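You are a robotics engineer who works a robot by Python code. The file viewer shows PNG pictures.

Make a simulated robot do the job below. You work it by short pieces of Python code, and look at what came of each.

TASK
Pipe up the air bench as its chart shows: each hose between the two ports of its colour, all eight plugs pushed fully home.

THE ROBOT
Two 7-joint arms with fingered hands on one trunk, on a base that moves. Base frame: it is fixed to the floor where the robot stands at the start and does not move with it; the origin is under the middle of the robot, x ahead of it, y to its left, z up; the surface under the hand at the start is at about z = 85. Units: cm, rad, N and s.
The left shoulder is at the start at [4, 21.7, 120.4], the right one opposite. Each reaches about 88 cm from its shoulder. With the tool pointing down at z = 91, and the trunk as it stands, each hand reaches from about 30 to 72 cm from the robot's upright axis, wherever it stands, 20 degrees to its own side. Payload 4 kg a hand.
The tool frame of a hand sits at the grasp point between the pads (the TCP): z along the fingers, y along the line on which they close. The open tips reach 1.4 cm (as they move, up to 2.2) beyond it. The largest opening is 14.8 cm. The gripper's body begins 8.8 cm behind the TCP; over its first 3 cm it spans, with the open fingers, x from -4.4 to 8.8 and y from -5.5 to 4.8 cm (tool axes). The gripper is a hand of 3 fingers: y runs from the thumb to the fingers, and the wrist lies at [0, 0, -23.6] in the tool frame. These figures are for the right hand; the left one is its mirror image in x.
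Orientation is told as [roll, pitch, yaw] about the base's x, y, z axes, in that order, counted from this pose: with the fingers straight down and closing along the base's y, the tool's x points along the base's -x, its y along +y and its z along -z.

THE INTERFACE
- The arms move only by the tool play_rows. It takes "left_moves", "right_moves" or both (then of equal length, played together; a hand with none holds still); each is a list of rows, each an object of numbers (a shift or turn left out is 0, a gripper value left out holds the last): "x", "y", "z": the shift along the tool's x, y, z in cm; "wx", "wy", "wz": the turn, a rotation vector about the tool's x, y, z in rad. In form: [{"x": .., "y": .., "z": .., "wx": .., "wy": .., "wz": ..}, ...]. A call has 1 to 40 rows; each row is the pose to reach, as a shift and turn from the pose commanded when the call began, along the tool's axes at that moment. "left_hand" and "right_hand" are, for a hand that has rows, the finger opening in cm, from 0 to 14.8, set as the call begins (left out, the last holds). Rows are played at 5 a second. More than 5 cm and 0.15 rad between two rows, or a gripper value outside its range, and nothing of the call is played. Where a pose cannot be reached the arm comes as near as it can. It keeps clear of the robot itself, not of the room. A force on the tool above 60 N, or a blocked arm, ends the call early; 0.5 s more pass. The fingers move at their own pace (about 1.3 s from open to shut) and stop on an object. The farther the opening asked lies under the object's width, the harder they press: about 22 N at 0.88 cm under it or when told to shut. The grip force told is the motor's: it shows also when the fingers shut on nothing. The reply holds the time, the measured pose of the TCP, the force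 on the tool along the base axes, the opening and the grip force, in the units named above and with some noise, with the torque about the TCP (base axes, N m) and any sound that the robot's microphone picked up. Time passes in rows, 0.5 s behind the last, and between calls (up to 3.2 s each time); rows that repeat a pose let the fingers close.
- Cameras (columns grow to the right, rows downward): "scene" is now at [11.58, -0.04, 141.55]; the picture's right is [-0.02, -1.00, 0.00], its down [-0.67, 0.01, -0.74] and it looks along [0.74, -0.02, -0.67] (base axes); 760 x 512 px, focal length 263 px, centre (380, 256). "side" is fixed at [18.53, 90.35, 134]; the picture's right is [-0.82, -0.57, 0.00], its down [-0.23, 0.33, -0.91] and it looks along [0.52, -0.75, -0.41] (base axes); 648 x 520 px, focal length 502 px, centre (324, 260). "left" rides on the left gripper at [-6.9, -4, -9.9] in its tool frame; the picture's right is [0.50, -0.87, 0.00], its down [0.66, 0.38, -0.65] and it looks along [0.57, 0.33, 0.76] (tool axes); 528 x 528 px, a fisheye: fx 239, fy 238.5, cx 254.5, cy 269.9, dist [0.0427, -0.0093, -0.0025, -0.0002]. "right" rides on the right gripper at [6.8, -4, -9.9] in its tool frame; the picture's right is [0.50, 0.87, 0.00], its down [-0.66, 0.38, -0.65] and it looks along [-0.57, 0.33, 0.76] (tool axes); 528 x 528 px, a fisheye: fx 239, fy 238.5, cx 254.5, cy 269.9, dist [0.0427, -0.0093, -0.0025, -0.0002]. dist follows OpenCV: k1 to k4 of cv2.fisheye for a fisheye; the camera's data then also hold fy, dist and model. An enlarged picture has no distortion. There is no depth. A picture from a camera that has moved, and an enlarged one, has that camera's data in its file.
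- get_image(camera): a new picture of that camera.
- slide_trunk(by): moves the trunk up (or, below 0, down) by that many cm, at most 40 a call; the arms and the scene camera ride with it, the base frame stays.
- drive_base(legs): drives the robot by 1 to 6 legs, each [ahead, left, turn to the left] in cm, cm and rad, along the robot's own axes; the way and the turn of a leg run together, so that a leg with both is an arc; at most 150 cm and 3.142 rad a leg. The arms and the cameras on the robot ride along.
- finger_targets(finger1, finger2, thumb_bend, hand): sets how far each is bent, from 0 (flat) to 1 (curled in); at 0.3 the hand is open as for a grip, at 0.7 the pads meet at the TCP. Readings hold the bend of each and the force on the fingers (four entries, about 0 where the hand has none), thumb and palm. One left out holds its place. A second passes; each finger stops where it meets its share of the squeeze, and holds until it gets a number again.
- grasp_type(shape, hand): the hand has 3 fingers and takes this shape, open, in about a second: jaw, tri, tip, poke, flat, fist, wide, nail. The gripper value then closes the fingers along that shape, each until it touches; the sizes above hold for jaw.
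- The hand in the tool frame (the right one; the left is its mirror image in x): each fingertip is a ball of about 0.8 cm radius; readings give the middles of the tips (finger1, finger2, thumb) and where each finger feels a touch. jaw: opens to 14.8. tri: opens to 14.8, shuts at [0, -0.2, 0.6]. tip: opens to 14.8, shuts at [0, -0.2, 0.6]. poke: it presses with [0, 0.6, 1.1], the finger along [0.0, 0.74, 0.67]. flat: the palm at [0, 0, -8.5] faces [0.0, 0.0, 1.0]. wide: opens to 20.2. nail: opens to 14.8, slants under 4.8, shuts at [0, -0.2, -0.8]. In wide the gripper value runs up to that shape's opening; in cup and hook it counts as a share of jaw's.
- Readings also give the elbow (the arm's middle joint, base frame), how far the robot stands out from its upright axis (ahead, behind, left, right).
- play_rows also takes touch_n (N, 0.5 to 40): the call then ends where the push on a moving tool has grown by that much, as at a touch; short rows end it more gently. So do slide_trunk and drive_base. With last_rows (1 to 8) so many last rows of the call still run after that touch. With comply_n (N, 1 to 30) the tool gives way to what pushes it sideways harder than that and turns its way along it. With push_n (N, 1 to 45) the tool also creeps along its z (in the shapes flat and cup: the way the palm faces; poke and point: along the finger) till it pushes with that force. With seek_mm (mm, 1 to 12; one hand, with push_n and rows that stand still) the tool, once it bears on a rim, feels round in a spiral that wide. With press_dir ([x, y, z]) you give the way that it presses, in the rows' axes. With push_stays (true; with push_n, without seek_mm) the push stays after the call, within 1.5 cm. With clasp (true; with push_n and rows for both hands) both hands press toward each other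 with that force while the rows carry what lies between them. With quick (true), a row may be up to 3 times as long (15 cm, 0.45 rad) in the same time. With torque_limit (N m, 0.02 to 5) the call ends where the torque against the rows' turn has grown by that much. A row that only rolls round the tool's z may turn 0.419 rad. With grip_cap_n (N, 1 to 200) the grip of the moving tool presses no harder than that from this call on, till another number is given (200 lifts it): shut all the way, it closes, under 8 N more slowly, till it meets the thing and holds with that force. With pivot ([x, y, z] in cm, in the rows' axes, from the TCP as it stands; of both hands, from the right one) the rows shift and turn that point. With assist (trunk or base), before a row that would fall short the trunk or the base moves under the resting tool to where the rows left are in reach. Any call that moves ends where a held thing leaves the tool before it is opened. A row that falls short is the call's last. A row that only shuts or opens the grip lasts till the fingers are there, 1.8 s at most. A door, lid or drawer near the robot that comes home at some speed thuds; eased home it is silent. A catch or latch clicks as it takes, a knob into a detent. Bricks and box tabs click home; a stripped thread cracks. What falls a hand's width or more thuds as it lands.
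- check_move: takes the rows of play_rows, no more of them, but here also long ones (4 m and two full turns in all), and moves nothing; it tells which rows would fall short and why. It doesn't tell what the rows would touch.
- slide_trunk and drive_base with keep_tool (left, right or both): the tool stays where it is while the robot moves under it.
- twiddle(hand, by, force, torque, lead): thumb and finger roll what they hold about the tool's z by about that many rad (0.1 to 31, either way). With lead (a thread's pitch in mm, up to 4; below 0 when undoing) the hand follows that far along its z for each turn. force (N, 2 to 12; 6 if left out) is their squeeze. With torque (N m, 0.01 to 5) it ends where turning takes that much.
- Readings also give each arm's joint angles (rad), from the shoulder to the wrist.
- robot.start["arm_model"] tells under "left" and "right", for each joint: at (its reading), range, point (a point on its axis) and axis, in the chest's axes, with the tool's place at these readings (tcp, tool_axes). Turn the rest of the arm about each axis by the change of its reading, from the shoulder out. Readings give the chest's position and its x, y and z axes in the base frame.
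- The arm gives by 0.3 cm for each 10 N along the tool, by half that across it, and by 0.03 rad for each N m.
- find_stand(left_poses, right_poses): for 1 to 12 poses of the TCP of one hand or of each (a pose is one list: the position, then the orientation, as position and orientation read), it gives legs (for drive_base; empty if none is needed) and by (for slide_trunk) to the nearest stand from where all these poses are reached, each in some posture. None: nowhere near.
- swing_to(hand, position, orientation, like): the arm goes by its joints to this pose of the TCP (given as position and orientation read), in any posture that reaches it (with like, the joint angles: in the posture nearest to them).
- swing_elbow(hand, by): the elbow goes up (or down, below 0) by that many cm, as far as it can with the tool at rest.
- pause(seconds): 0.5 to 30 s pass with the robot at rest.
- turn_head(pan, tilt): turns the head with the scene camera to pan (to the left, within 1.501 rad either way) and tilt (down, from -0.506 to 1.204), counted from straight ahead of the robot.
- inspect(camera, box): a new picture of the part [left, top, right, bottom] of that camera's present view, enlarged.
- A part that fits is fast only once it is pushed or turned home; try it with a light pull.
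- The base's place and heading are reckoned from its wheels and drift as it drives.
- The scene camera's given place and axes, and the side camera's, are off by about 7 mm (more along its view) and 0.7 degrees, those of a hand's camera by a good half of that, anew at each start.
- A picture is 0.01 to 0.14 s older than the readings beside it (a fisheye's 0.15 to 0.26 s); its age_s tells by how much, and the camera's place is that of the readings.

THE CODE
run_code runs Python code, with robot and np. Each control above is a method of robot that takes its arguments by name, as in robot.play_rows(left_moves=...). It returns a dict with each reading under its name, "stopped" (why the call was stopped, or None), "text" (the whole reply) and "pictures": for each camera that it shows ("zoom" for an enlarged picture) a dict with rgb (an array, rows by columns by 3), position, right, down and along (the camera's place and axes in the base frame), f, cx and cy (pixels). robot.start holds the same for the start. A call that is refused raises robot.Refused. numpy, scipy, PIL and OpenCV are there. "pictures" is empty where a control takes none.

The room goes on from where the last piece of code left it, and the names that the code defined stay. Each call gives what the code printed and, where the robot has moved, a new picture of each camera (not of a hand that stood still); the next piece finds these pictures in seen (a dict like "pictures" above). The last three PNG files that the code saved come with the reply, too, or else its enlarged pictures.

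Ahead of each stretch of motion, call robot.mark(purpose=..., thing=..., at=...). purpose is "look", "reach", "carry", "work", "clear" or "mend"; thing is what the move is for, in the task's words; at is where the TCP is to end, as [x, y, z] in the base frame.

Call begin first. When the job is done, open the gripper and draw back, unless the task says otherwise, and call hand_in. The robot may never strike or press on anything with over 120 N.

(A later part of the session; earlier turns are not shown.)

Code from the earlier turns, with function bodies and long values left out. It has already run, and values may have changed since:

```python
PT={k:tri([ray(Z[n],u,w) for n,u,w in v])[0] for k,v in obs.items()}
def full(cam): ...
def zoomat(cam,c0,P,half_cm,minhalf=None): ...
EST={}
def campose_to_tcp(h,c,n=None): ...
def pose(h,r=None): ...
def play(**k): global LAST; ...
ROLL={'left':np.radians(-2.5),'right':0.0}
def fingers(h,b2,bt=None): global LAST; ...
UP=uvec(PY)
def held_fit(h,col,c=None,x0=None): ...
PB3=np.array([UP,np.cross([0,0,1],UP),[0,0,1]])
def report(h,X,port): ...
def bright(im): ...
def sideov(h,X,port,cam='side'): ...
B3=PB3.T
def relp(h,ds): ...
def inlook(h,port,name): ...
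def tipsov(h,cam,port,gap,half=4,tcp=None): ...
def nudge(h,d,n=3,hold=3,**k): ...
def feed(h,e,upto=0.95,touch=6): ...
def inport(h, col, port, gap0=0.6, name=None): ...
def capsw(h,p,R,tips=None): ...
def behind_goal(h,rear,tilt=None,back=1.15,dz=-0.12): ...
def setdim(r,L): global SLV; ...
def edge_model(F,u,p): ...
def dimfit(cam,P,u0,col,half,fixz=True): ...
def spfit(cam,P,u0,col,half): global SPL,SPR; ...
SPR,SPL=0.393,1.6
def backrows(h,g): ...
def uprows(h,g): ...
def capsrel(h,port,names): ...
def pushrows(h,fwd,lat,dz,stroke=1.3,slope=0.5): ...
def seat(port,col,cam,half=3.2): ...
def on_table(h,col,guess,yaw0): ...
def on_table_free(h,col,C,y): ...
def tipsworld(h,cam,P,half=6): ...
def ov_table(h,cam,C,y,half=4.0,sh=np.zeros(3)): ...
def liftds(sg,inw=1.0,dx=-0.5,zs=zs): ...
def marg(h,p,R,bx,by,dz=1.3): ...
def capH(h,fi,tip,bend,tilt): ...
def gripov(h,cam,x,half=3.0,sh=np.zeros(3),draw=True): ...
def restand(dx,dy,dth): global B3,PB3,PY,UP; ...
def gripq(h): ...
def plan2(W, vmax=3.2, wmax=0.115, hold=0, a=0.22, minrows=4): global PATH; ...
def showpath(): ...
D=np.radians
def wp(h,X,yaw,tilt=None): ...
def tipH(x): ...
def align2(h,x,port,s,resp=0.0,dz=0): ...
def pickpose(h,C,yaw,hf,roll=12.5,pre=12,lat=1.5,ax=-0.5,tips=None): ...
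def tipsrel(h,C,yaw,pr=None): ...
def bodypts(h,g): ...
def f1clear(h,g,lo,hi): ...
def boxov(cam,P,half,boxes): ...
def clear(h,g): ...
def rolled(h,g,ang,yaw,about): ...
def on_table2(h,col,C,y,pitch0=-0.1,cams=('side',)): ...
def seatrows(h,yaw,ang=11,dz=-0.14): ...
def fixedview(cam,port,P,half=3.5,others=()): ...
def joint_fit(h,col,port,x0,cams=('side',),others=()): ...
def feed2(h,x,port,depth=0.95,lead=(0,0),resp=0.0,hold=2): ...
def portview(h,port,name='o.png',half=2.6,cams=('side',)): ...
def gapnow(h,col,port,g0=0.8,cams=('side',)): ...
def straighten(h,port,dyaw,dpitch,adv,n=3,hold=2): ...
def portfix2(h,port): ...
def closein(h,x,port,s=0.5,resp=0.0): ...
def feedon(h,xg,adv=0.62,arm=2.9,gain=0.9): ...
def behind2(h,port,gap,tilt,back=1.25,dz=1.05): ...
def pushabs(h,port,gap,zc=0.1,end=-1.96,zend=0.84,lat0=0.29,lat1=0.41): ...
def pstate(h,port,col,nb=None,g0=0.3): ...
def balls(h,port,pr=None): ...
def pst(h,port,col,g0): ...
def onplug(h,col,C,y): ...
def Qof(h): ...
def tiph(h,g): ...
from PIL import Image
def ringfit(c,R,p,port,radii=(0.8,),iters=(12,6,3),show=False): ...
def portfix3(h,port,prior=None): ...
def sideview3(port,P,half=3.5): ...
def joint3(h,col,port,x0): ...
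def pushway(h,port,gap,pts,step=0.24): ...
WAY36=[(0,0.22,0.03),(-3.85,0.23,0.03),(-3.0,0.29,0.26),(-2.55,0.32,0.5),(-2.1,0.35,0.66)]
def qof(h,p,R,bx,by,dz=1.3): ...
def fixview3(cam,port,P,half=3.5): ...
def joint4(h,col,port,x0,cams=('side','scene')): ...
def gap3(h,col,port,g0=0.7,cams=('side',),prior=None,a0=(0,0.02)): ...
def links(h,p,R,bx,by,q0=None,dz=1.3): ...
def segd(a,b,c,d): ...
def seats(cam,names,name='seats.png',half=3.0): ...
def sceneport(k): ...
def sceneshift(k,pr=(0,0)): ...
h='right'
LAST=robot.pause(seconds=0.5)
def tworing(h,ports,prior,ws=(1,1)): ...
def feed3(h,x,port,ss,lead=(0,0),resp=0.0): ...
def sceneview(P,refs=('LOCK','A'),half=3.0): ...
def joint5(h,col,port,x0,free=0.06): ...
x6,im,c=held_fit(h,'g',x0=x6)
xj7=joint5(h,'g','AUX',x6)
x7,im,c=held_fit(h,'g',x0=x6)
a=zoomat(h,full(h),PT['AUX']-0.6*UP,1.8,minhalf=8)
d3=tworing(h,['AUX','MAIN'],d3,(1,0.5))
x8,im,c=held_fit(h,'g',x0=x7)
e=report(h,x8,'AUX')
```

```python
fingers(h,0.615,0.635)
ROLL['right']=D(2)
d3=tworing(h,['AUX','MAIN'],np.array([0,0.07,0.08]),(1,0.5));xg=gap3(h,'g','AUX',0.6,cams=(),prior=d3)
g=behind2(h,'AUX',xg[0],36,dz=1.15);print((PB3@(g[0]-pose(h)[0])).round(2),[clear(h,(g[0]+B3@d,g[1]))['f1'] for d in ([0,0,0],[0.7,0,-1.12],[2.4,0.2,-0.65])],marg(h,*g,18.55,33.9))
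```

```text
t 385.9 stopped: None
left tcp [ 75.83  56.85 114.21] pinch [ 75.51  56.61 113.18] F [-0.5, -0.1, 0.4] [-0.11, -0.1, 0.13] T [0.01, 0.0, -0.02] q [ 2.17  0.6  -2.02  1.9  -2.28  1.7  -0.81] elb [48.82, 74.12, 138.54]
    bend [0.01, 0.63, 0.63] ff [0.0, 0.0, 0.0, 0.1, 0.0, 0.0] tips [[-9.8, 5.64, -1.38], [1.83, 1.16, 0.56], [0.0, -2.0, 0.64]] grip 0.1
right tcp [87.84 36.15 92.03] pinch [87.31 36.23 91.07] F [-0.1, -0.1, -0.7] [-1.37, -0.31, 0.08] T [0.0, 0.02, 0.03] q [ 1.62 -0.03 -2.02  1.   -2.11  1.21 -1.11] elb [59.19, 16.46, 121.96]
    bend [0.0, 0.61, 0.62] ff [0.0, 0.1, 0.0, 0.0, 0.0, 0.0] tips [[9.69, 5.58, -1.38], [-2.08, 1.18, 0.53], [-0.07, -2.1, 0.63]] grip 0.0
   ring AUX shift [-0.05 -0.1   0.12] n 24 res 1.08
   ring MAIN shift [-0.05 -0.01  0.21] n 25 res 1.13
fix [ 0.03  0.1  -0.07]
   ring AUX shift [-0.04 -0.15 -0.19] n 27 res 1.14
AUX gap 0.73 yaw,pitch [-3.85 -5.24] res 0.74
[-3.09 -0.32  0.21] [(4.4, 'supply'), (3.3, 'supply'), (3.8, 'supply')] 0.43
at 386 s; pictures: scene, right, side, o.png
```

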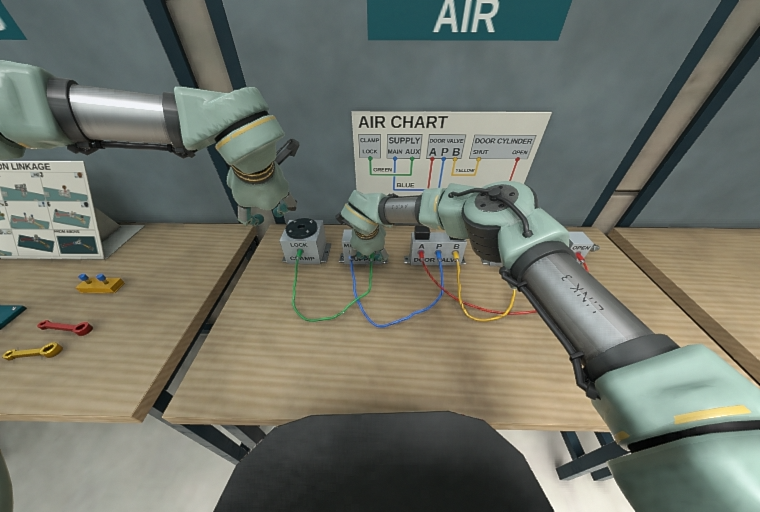

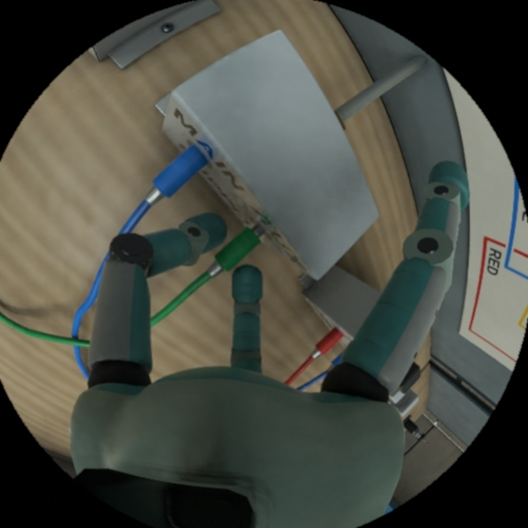

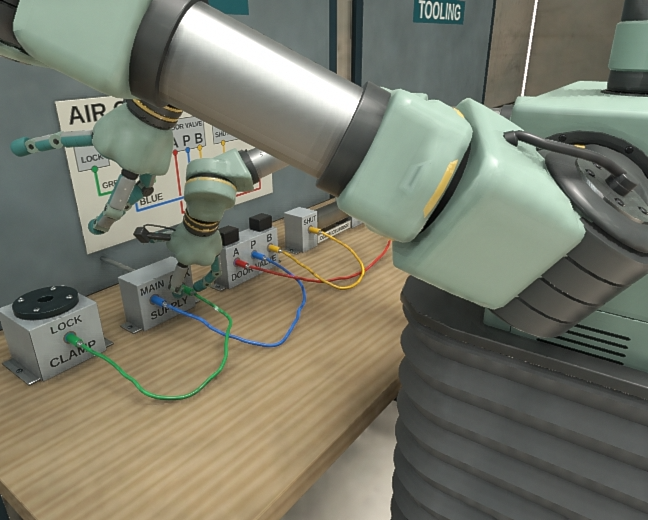

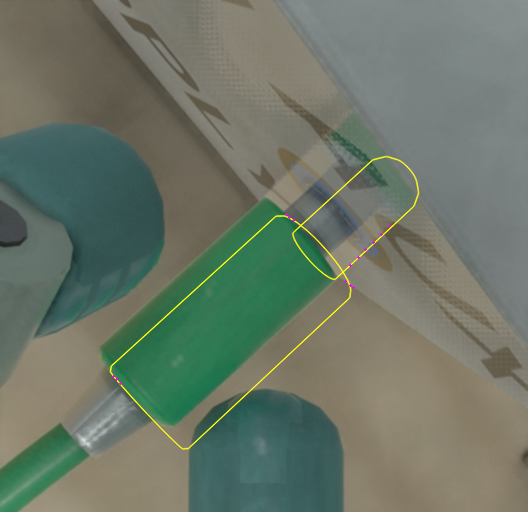

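```python
tp,tR=campose_to_tcp(h,full(h));EST[h]=(tp+[0,0.08,0.06],tR)
g=behind2(h,'AUX',0.62,36,dz=1.2);print((PB3@(g[0]-pose(h)[0])).round(2))
robot.mark(purpose='work',thing='green plug into SUPPLY AUX',at=[float(v) for v in g[0]])
r=play(right_moves=uprows(h,g))
fingers(h,0.705,0.72)
balls(h,'AUX',pose(h,LAST));EST[h]=campose_to_tcp(h,full(h));balls(h,'AUX')
d3=tworing(h,['AUX','MAIN'],np.array([0,0.08,0.03]),(1,1));balls(h,'AUX');e1=EST[h]
xg=gap3(h,'g','AUX',0.62,cams=(),prior=d3)
Image.fromarray(np.hstack([tipsov(h,'side','AUX',xg[0],tcp=e1)[:512],tipsov(h,'scene','AUX',xg[0],tcp=e1)[:512]])).save('o2.png')
```

```text
[-2.95 -0.3   0.12]
t 387.2 stopped: None
left tcp [ 75.81  56.86 114.21] pinch [ 75.49  56.62 113.18] F [0.2, 0.1, -0.3]  T [-0.03, 0.0, -0.01] q [ 2.17  0.6  -2.02  1.9  -2.28  1.7  -0.81] elb [48.82, 74.12, 138.54]
    bend [0.01, 0.63, 0.63] ff [0.0, 0.0, 0.0, 0.1, 0.1, 0.0] tips [[-9.8, 5.64, -1.38], [1.83, 1.16, 0.56], [0.0, -2.0, 0.64]] grip 0.0
right tcp [84.74 36.04 92.12] pinch [84.34 36.08 91.09] F [-0.6, -0.1, -0.2]  T [-0.01, -0.01, -0.02] q [ 1.67  0.06 -2.08  1.36 -2.38  1.16 -0.77] elb [59.2, 13.04, 123.64]
    bend [0.0, 0.61, 0.62] ff [0.0, 0.0, 0.0, 0.1, 0.0, 0.0] tips [[9.69, 5.58, -1.38], [-2.08, 1.18, 0.53], [-0.07, -2.1, 0.63]] grip 0.0
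  > right joints allow a turn about the tool's z of: [4.189, -2.443]
t 388.1 stopped: None
left tcp [ 75.8   56.84 114.22] pinch [ 75.48  56.6  113.19] F [0.0, 0.3, 1.1] [-0.04, -0.06, -0.02] T [0.0, -0.04, 0.02] q [ 2.17  0.6  -2.02  1.9  -2.28  1.7  -0.81] elb [48.82, 74.12, 138.54]
    bend [0.01, 0.63, 0.63] ff [0.0, 0.0, 0.1, 0.1, 0.1, 0.0] tips [[-9.8, 5.64, -1.38], [1.83, 1.16, 0.56], [0.0, -2.0, 0.64]] grip 0.0
right tcp [84.69 36.05 92.09] pinch [84.29 36.09 91.07] F [-0.1, 0.2, 0.0] [-0.09, -0.14, 0.25] T [0.05, -0.01, 0.04] q [ 1.67  0.06 -2.08  1.36 -2.38  1.16 -0.77] elb [59.2, 13.04, 123.64]
    bend [0.0, 0.68, 0.71] ff [0.0, 0.0, 0.1, 0.1, 0.0, 0.0] tips [[9.69, 5.58, -1.38], [-0.91, 0.47, 0.82], [-0.01, -0.49, 0.37]] grip 0.0
balls f2 [-4.9  -0.54  0.63] th [-4.92  0.73  1.21] sep 1.39 nom [-4.66 -0.01  1.07]
balls f2 [-4.87 -0.72  0.56] th [-4.89  0.55  1.13] sep 1.39 nom [-4.63 -0.19  1.  ]
   ring AUX shift [0.07 0.03 0.  ] n 57 res 0.08
   ring MAIN shift [ 0.06 -0.01  0.01] n 48 res 0.11
fix [0.   0.06 0.13]
balls f2 [-4.87 -0.66  0.69] th [-4.89  0.61  1.27] sep 1.39 nom [-4.63 -0.14  1.13]
   ring AUX shift [-0.01  0.01  0.01] n 56 res 0.07
AUX gap 0.55 yaw,pitch [-2.46 -0.11] res 0.6
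at 388 s; pictures: scene, right, side, o.png, o2.png
```

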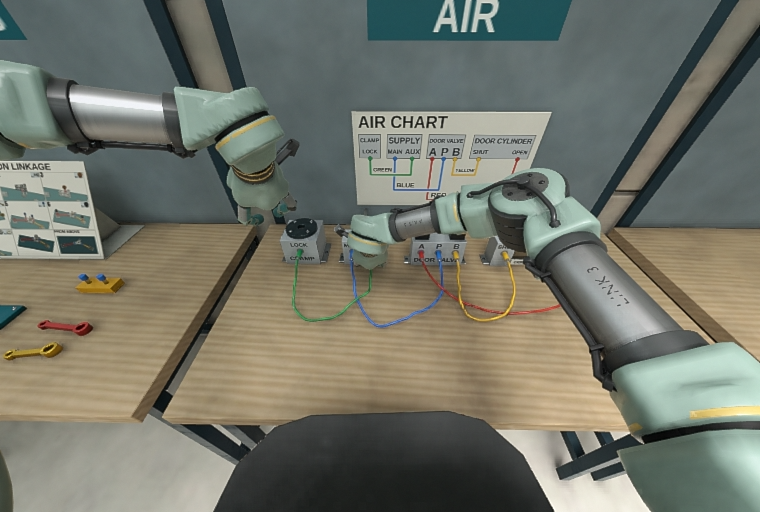

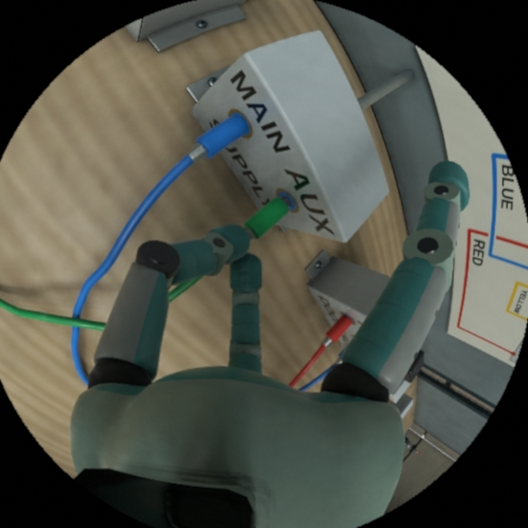

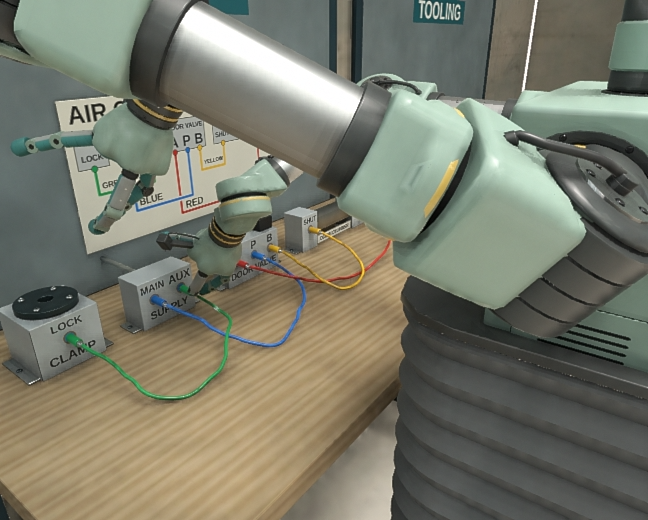

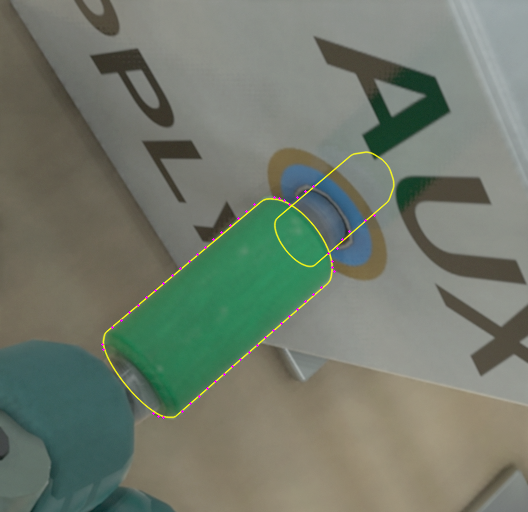

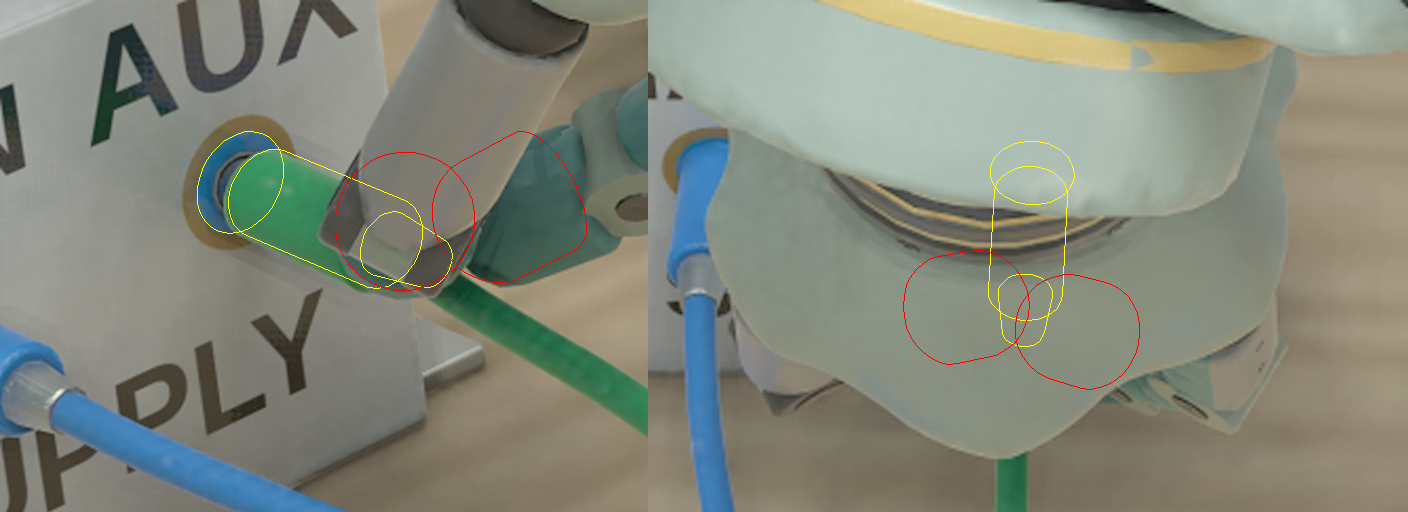

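```python
EST[h]=(e1[0]+B3@[0,0,-0.03],e1[1])
rows=pushway(h,'AUX',0.58,WAY36)
robot.mark(purpose='work',thing='green plug into SUPPLY AUX',at=[87.1,35.6,91.8])
r=play(right_moves=rows,touch_n=32)
print('F port',(PB3@np.array(LAST.get(h+'_mean force',LAST[h+'_wrist_force']))).round(1))
d4=tworing(h,['AUX','MAIN'],np.array([0,0.08,0.08]),(1,1));balls(h,'AUX');xg=gap3(h,'g','AUX',0.02 if 'snap' in r['text'] else 0.4,cams=('side',),prior=d4)
```

```text
caps now [-4.63 -0.14  1.1 ] to contact [ 0.64 -0.08 -1.07] {'f1': (3.3, 'supply'), 'cam': (8.2, 'supply'), 'palm': (7.8, 'supply'), 'thumb': (4.9, 'supply'), 'f2': (4.9, 'supply')}
t 391.5 stopped: None
left tcp [ 75.68  57.03 114.31] pinch [ 75.36  56.79 113.28] F [-0.3, -0.8, -0.9] [-0.11, 0.02, 0.05] T [0.01, 0.02, -0.02] q [ 2.17  0.59 -2.02  1.89 -2.28  1.7  -0.82] elb [49.02, 73.91, 138.27]
    bend [0.01, 0.63, 0.63] ff [0.0, 0.1, 0.0, 0.1, 0.0, 0.0] tips [[-9.8, 5.64, -1.38], [1.83, 1.16, 0.56], [0.0, -2.0, 0.64]] grip 0.0
right tcp [86.35 35.91 91.96] pinch [85.93 35.95 90.94] F [-18.1, -0.3, 6.4] [-17.12, -0.35, 4.96] T [-0.04, 0.23, -0.05] q [ 1.64  0.04 -2.07  1.24 -2.31  1.12 -0.87] elb [59.23, 13.82, 122.45]
    bend [0.0, 0.67, 0.72] ff [0.0, 11.8, 0.0, 0.0, 9.8, 0.0] tips [[9.69, 5.58, -1.38], [-0.98, 0.4, 0.75], [-0.02, -0.49, 0.4]] grip 10.4
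  > right_touch: [-, [-0.69, 0.43, 1.38], [-0.11, -0.4, 1.24]]
  > right joints allow a turn about the tool's z of: [4.189, -2.269]
  > heard: snap
F port [-17.1  -0.9   5. ]
   ring AUX shift [ 0.12 -0.01  0.02] n 45 res 0.07
   ring MAIN shift [0.17 0.05 0.02] n 47 res 0.09
fix [ 0.14 -0.04  0.03]
balls f2 [-3.39 -0.75  0.47] th [-3.28  0.48  1.01] sep 1.36 | f2 touch dir [ 0.58  0.13 -0.36] | th touch dir [ 0.45 -0.1  -0.71] nom [-3.03 -0.25  0.9 ]
   ring AUX shift [-0.01 -0.    0.01] n 45 res 0.08
   ring AUX shift [ 0.01 -0.01  0.01] n 41 res 0.08
AUX gap -0.03 yaw,pitch [0.98 7.25] res 1.05
at 391 s; pictures: scene, right, side, o.png
```

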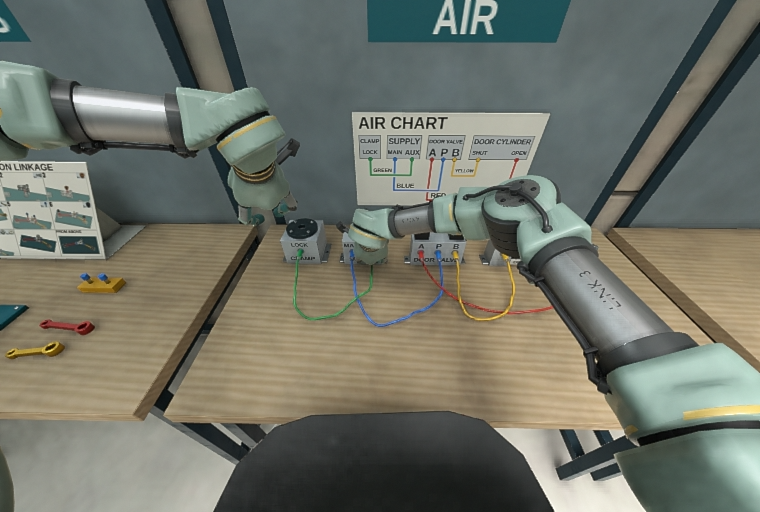

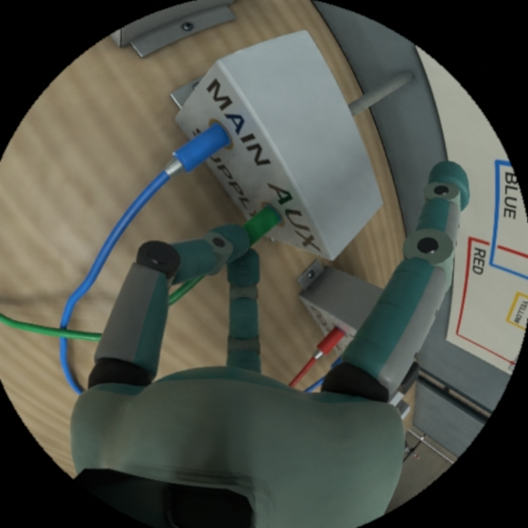

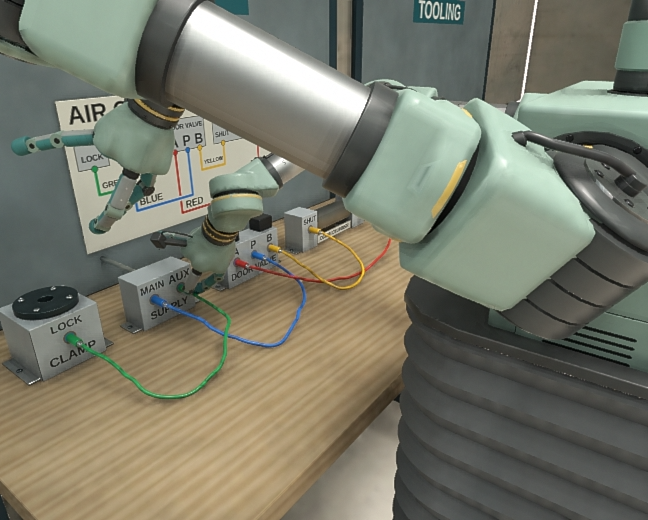

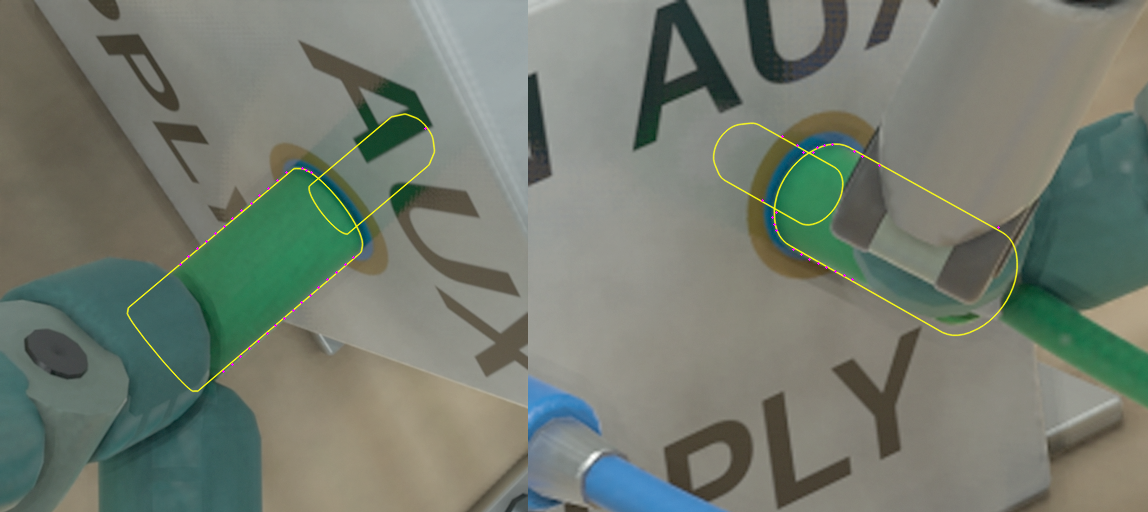

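```python
gr=wp('right',(66,14,108),0,25);gl=wp('left',(68,58,114),22,30)
robot.mark(purpose='clear',thing='green plug in SUPPLY AUX',at=[round(float(v),1) for v in gr[0]])
fingers('right',0.635)
p,R=pose('right',LAST)
mv=plan2({'right':[(p-UP*1.8+[0,0,3.0],R),wp('right',(79,32.5,100),-1,33)]},vmax=4,wmax=0.135,a=0.15)
print([min(v[0] for v in clear('right',q).values()) for q in PATH['right']])
r=play(**mv)
mv=plan2({'right':[gr],'left':[gl]},vmax=4,wmax=0.135);showpath();t=robot.check_move(**mv)['text'];print(t[:100]);assert t.startswith('every row')
r=play(**mv,left_hand=12,right_hand=12)
seats('side',['LOCK','MAIN','AUX','A','P','B','SHUT','OPEN'],'seats_side.png')
seats('scene',['LOCK','MAIN','AUX','A','P','B','SHUT','OPEN'],'seats_scene.png')
```

```text
t 392.8 stopped: None
left tcp [ 75.87  56.88 114.15] pinch [ 75.55  56.65 113.12] F [0.2, 0.2, 0.8] [-0.18, -0.16, 0.17] T [-0.01, 0.01, -0.01] q [ 2.17  0.6  -2.02  1.9  -2.28  1.7  -0.81] elb [48.89, 74.28, 138.33]
    bend [0.01, 0.63, 0.63] ff [0.0, 0.1, 0.1, 0.0, 0.0, 0.1] tips [[-9.8, 5.64, -1.38], [1.83, 1.16, 0.56], [0.0, -2.0, 0.64]] grip 0.2
right tcp [87.26 35.66 91.69] pinch [86.86 35.7  90.67] F [0.2, -0.4, 0.1] [-3.92, 0.3, 2.07] T [-0.01, 0.0, -0.03] q [ 1.64  0.04 -2.07  1.23 -2.33  1.11 -0.86] elb [59.45, 13.84, 122.52]
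    bend [0.0, 0.63, 0.63] ff [0.0, 0.0, 0.0, 0.0, 0.0, 0.1] tips [[9.69, 5.58, -1.38], [-1.82, 0.98, 0.71], [0.0, -2.16, 0.65]] grip 0.1
[4.5, 7.1, 10.1, 12.6]
t 394.2 stopped: None
left tcp [ 75.85  56.83 114.17] pinch [ 75.53  56.6  113.14] F [-0.3, -0.2, -0.2]  T [0.0, 0.0, -0.02] q [ 2.17  0.6  -2.02  1.9  -2.28  1.7  -0.81] elb [48.89, 74.28, 138.33]
    bend [0.01, 0.63, 0.63] ff [0.0, 0.1, 0.1, 0.0, 0.0, 0.1] tips [[-9.8, 5.64, -1.38], [1.83, 1.16, 0.56], [0.0, -2.0, 0.64]] grip 0.1
right tcp [ 79.28  32.45 101.09] pinch [ 78.84  32.5  100.08] F [1.0, 0.5, 0.4]  T [0.0, 0.04, 0.0] q [ 1.89  0.22 -2.04  1.7  -2.29  1.28 -0.77] elb [57.57, 7.2, 131.76]
    bend [0.0, 0.63, 0.63] ff [0.1, 0.1, 0.0, 0.0, 0.0, 0.1] tips [[9.69, 5.58, -1.38], [-1.77, 1.07, 0.62], [0.02, -2.13, 0.63]] grip 0.1
  > right joints allow a turn about the tool's z of: [4.189, -2.618]
0 {'right': ([78.1, 31.4, 100.6], -3.0), 'left': ([75.1, 56.7, 113.2], 31.0)} 28.4
1 {'right': ([76.3, 28.9, 101.6], -2.0), 'left': ([74.1, 56.9, 113.3], 30.0)} 30.4
2 {'right': ([74.4, 26.1, 102.8], -2.0), 'left': ([72.9, 57.1, 113.4], 29.0)} 32.8
3 {'right': ([72.4, 23.3, 104.0], -2.0), 'left': ([71.8, 57.3, 113.6], 27.0)} 35.4
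4 {'right': ([70.5, 20.4, 105.3], -2.0), 'left': ([70.6, 57.5, 113.7], 26.0)} 38.0
5 {'right': ([68.5, 17.6, 106.5], -1.0), 'left': ([69.5, 57.7, 113.8], 25.0)} 40.8
6 {'right': ([66.8, 15.1, 107.5], -1.0), 'left': ([68.5, 57.9, 113.9], 24.0)} 43.3
7 {'right': ([66.0, 14.0, 108.0], -1.0), 'left': ([68.0, 58.0, 114.0], 23.0)} 44.5
every row is in reach
left fingertips at the last pose, as now bent (base frame): [[76.8, 61.9, 121.
t 397.1 stopped: None
left tcp [ 68.56  58.14 114.9 ] pinch [ 68.11  57.92 113.92] F [0.4, -0.9, 0.3]  T [0.02, 0.01, 0.01] q [ 2.26  0.77 -1.97  2.12 -2.16  1.7  -0.94] elb [44.44, 79.13, 138.62]
    bend [0.38, 0.38, 0.39] ff [0.1, 0.1, 0.0, 0.0, 0.1, 0.0] tips [[-5.96, 3.37, 0.64], [5.75, 3.39, 0.57], [0.03, -6.87, 0.62]] grip 0.0
right tcp [ 66.72  14.13 108.84] pinch [ 66.14  14.17 107.9 ] F [-0.3, 0.3, -0.5]  T [0.01, -0.02, 0.03] q [ 2.22  0.8  -2.08  2.23 -2.07  1.38 -1.04] elb [45.51, -11.72, 137.05]
    bend [0.38, 0.38, 0.38] ff [0.1, 0.0, 0.0, 0.0, 0.0, 0.0] tips [[5.93, 3.4, 0.59], [-5.84, 3.38, 0.59], [0.07, -6.7, 0.66]] grip 0.1
  > left joints allow a turn about the tool's z of: [2.269, -4.538]
  > right joints allow a turn about the tool's z of: [4.712, -2.094]
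at 397 s; pictures: scene, right, left, side, seats_side.png, seats_scene.png
```

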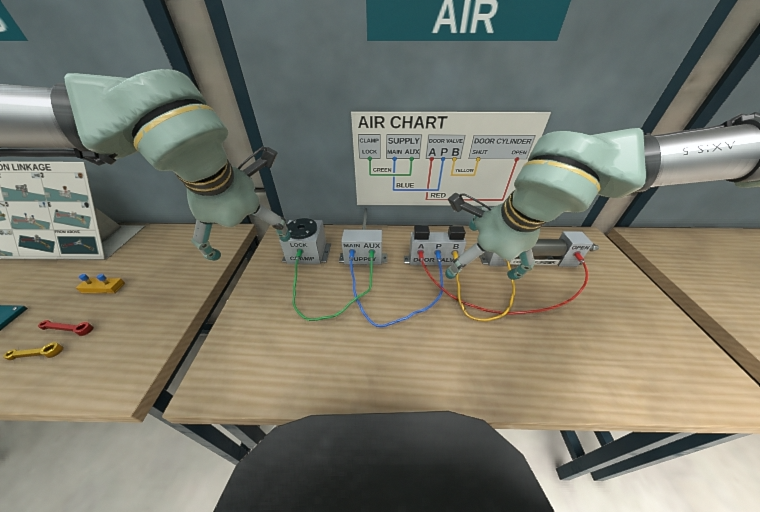

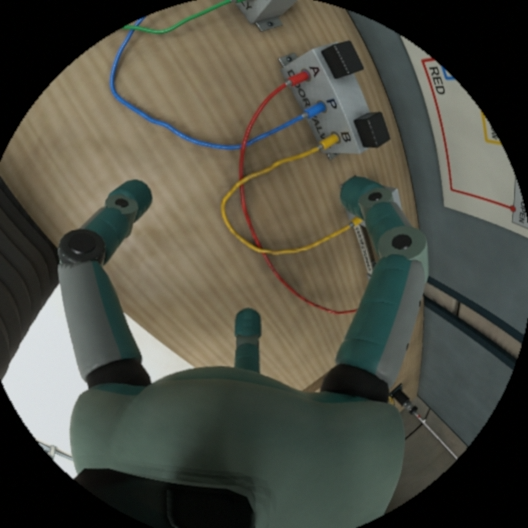

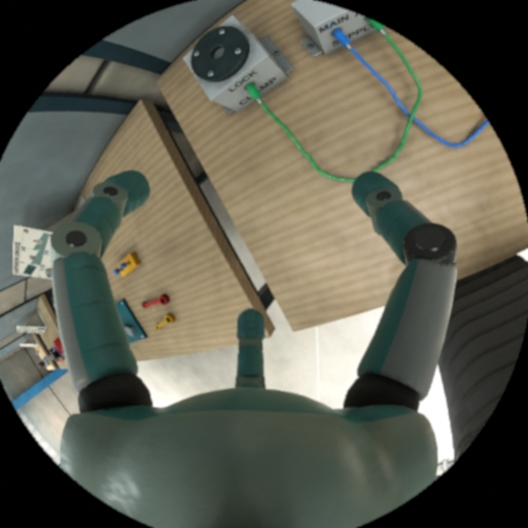

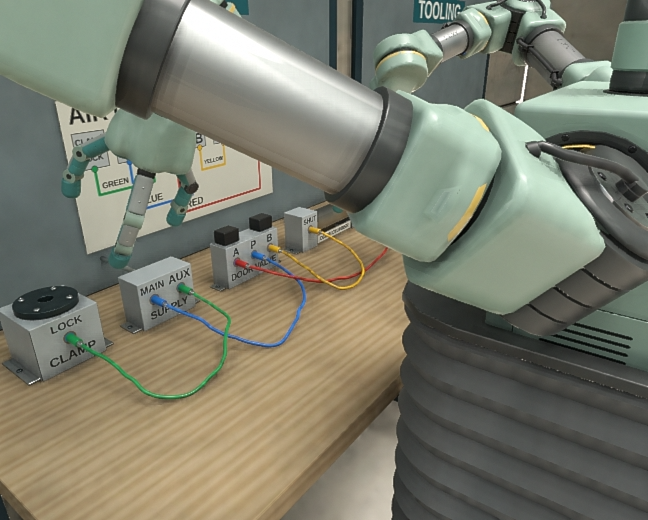

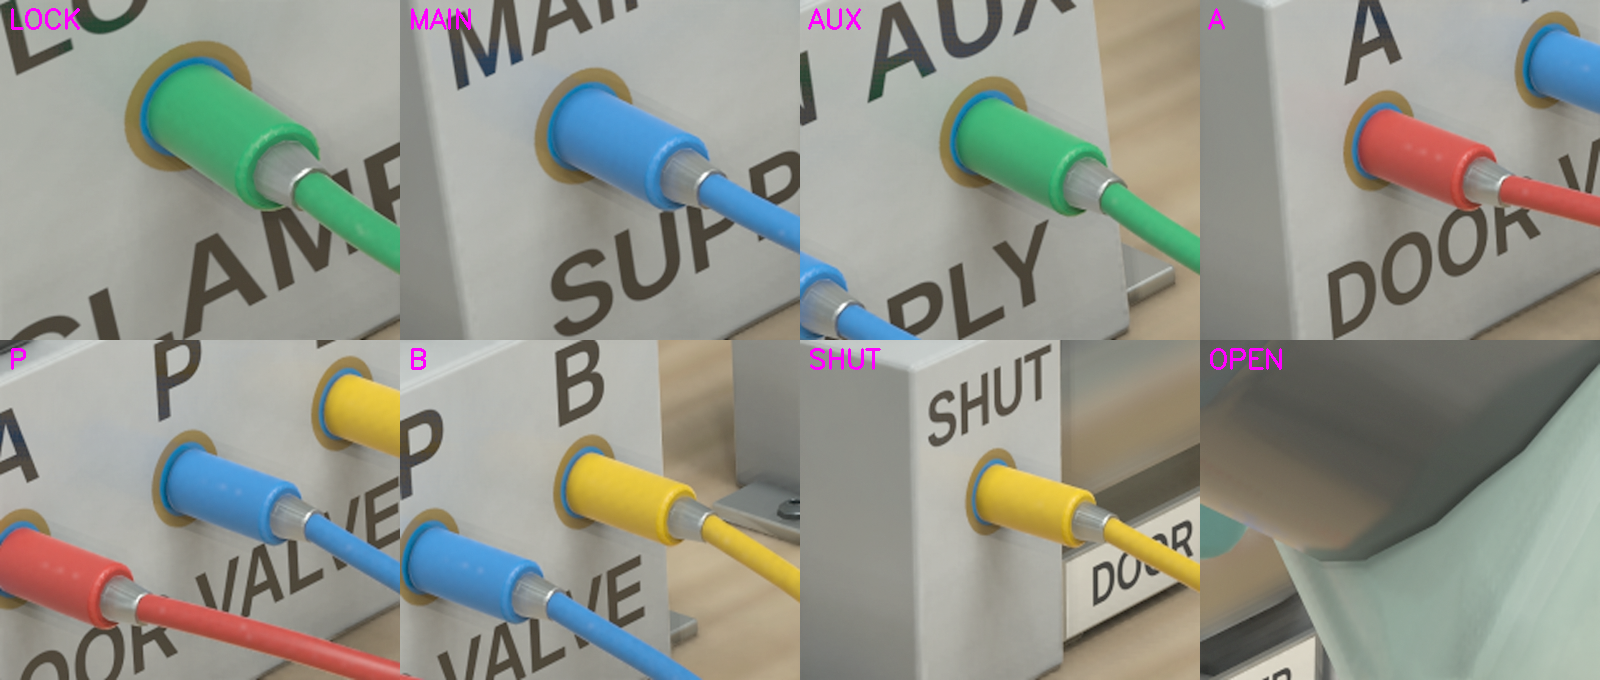

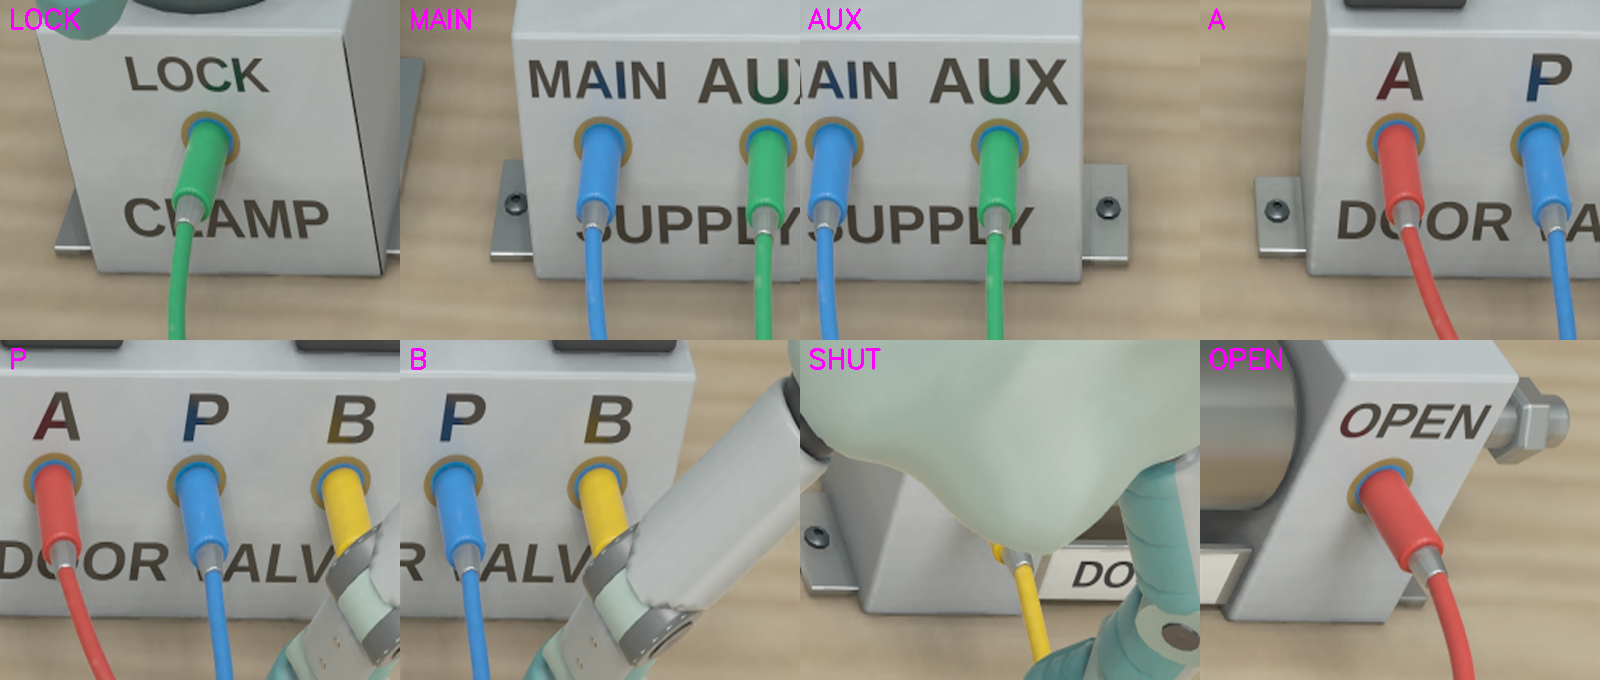

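```python
LAST=robot.pause(seconds=2);print('heard' in LAST['text'],LAST['left_mean force'],LAST['right_mean force'])
z=robot.inspect(camera='scene',box=[270,100,620,340])['pictures']['zoom'];Image.fromarray(z['rgb']).resize((1400,960),Image.LANCZOS).save('final.png')
seats('side',['LOCK','MAIN','AUX','A','P','B','SHUT'],'seats_side.png');seats('scene',['OPEN'],'seats_scene.png')
```

```text
False [0.02, 0.07, -0.04] [-0.02, -0.04, 0.11]
at 399 s; pictures: scene, side, final.png, seats_side.png, seats_scene.png
```

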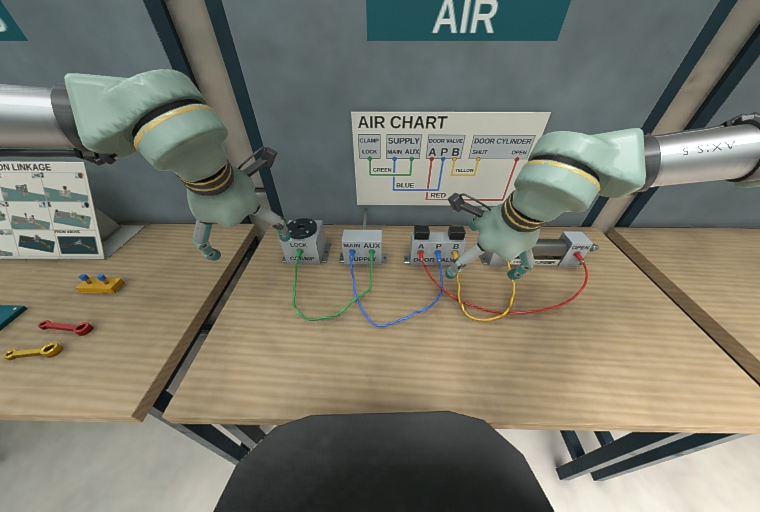

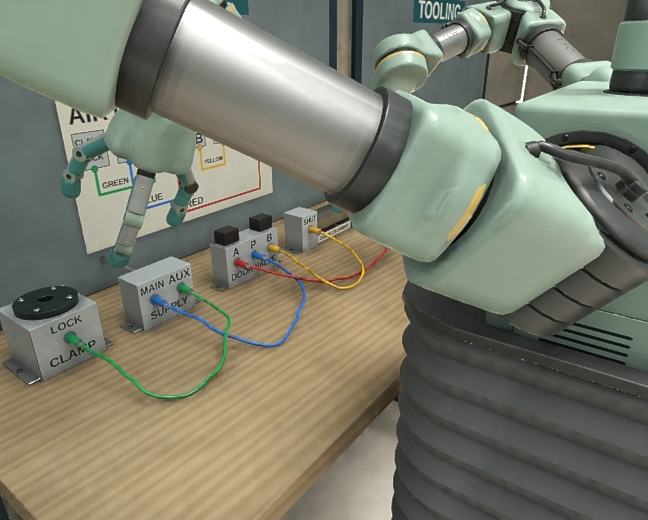

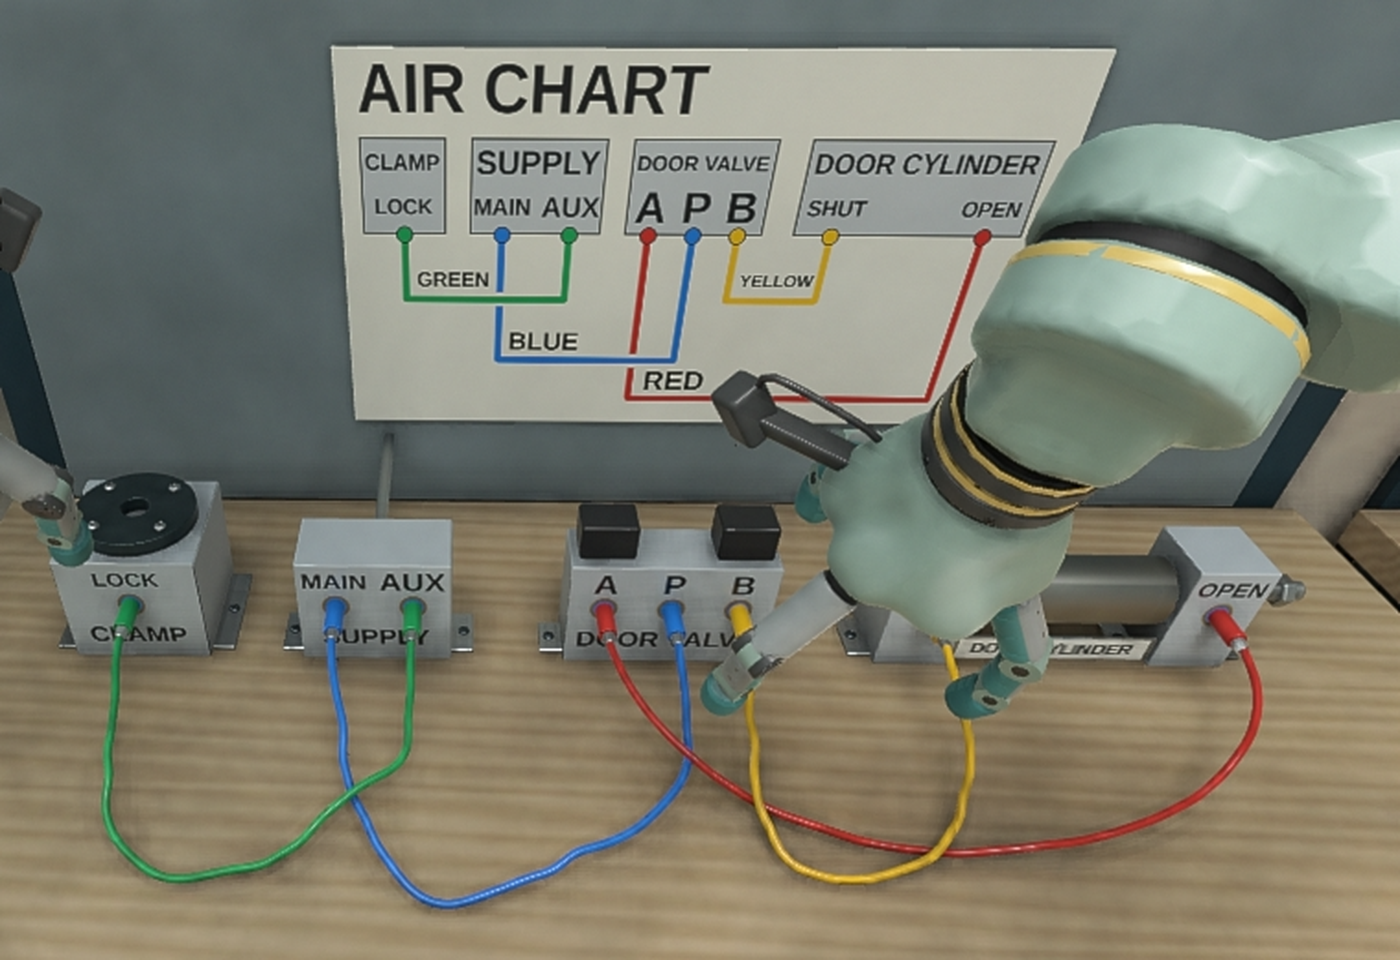

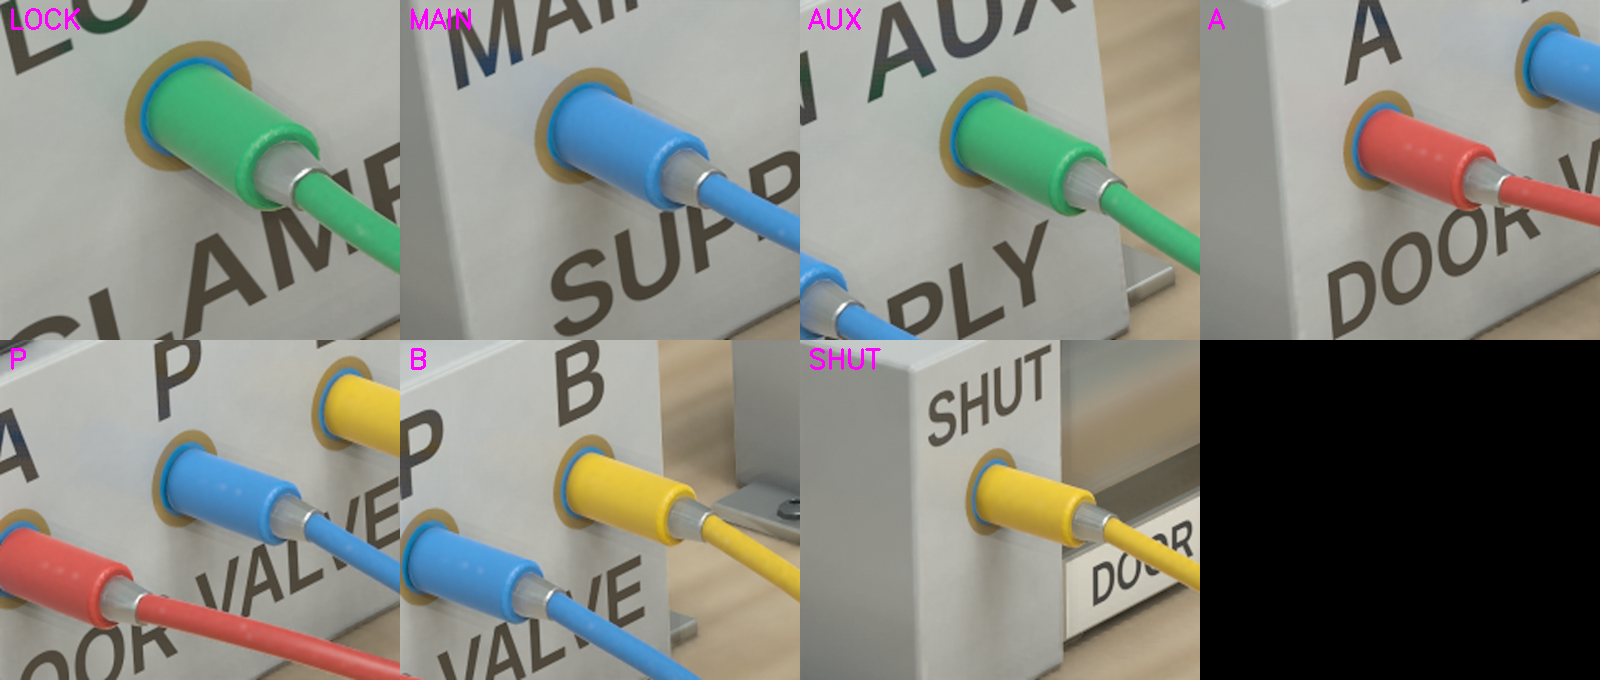

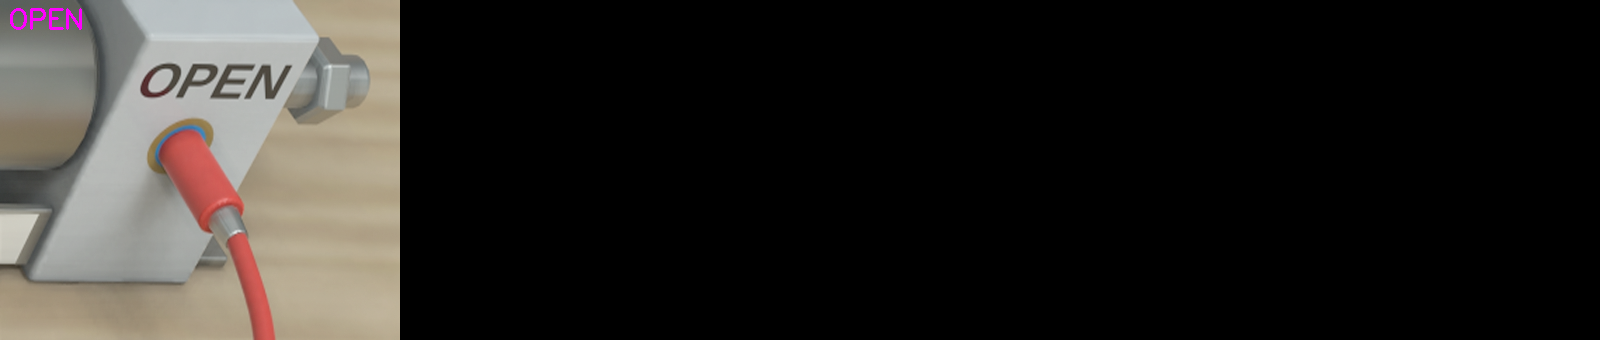

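Request:
hand_in()

```text
Handed in.
```

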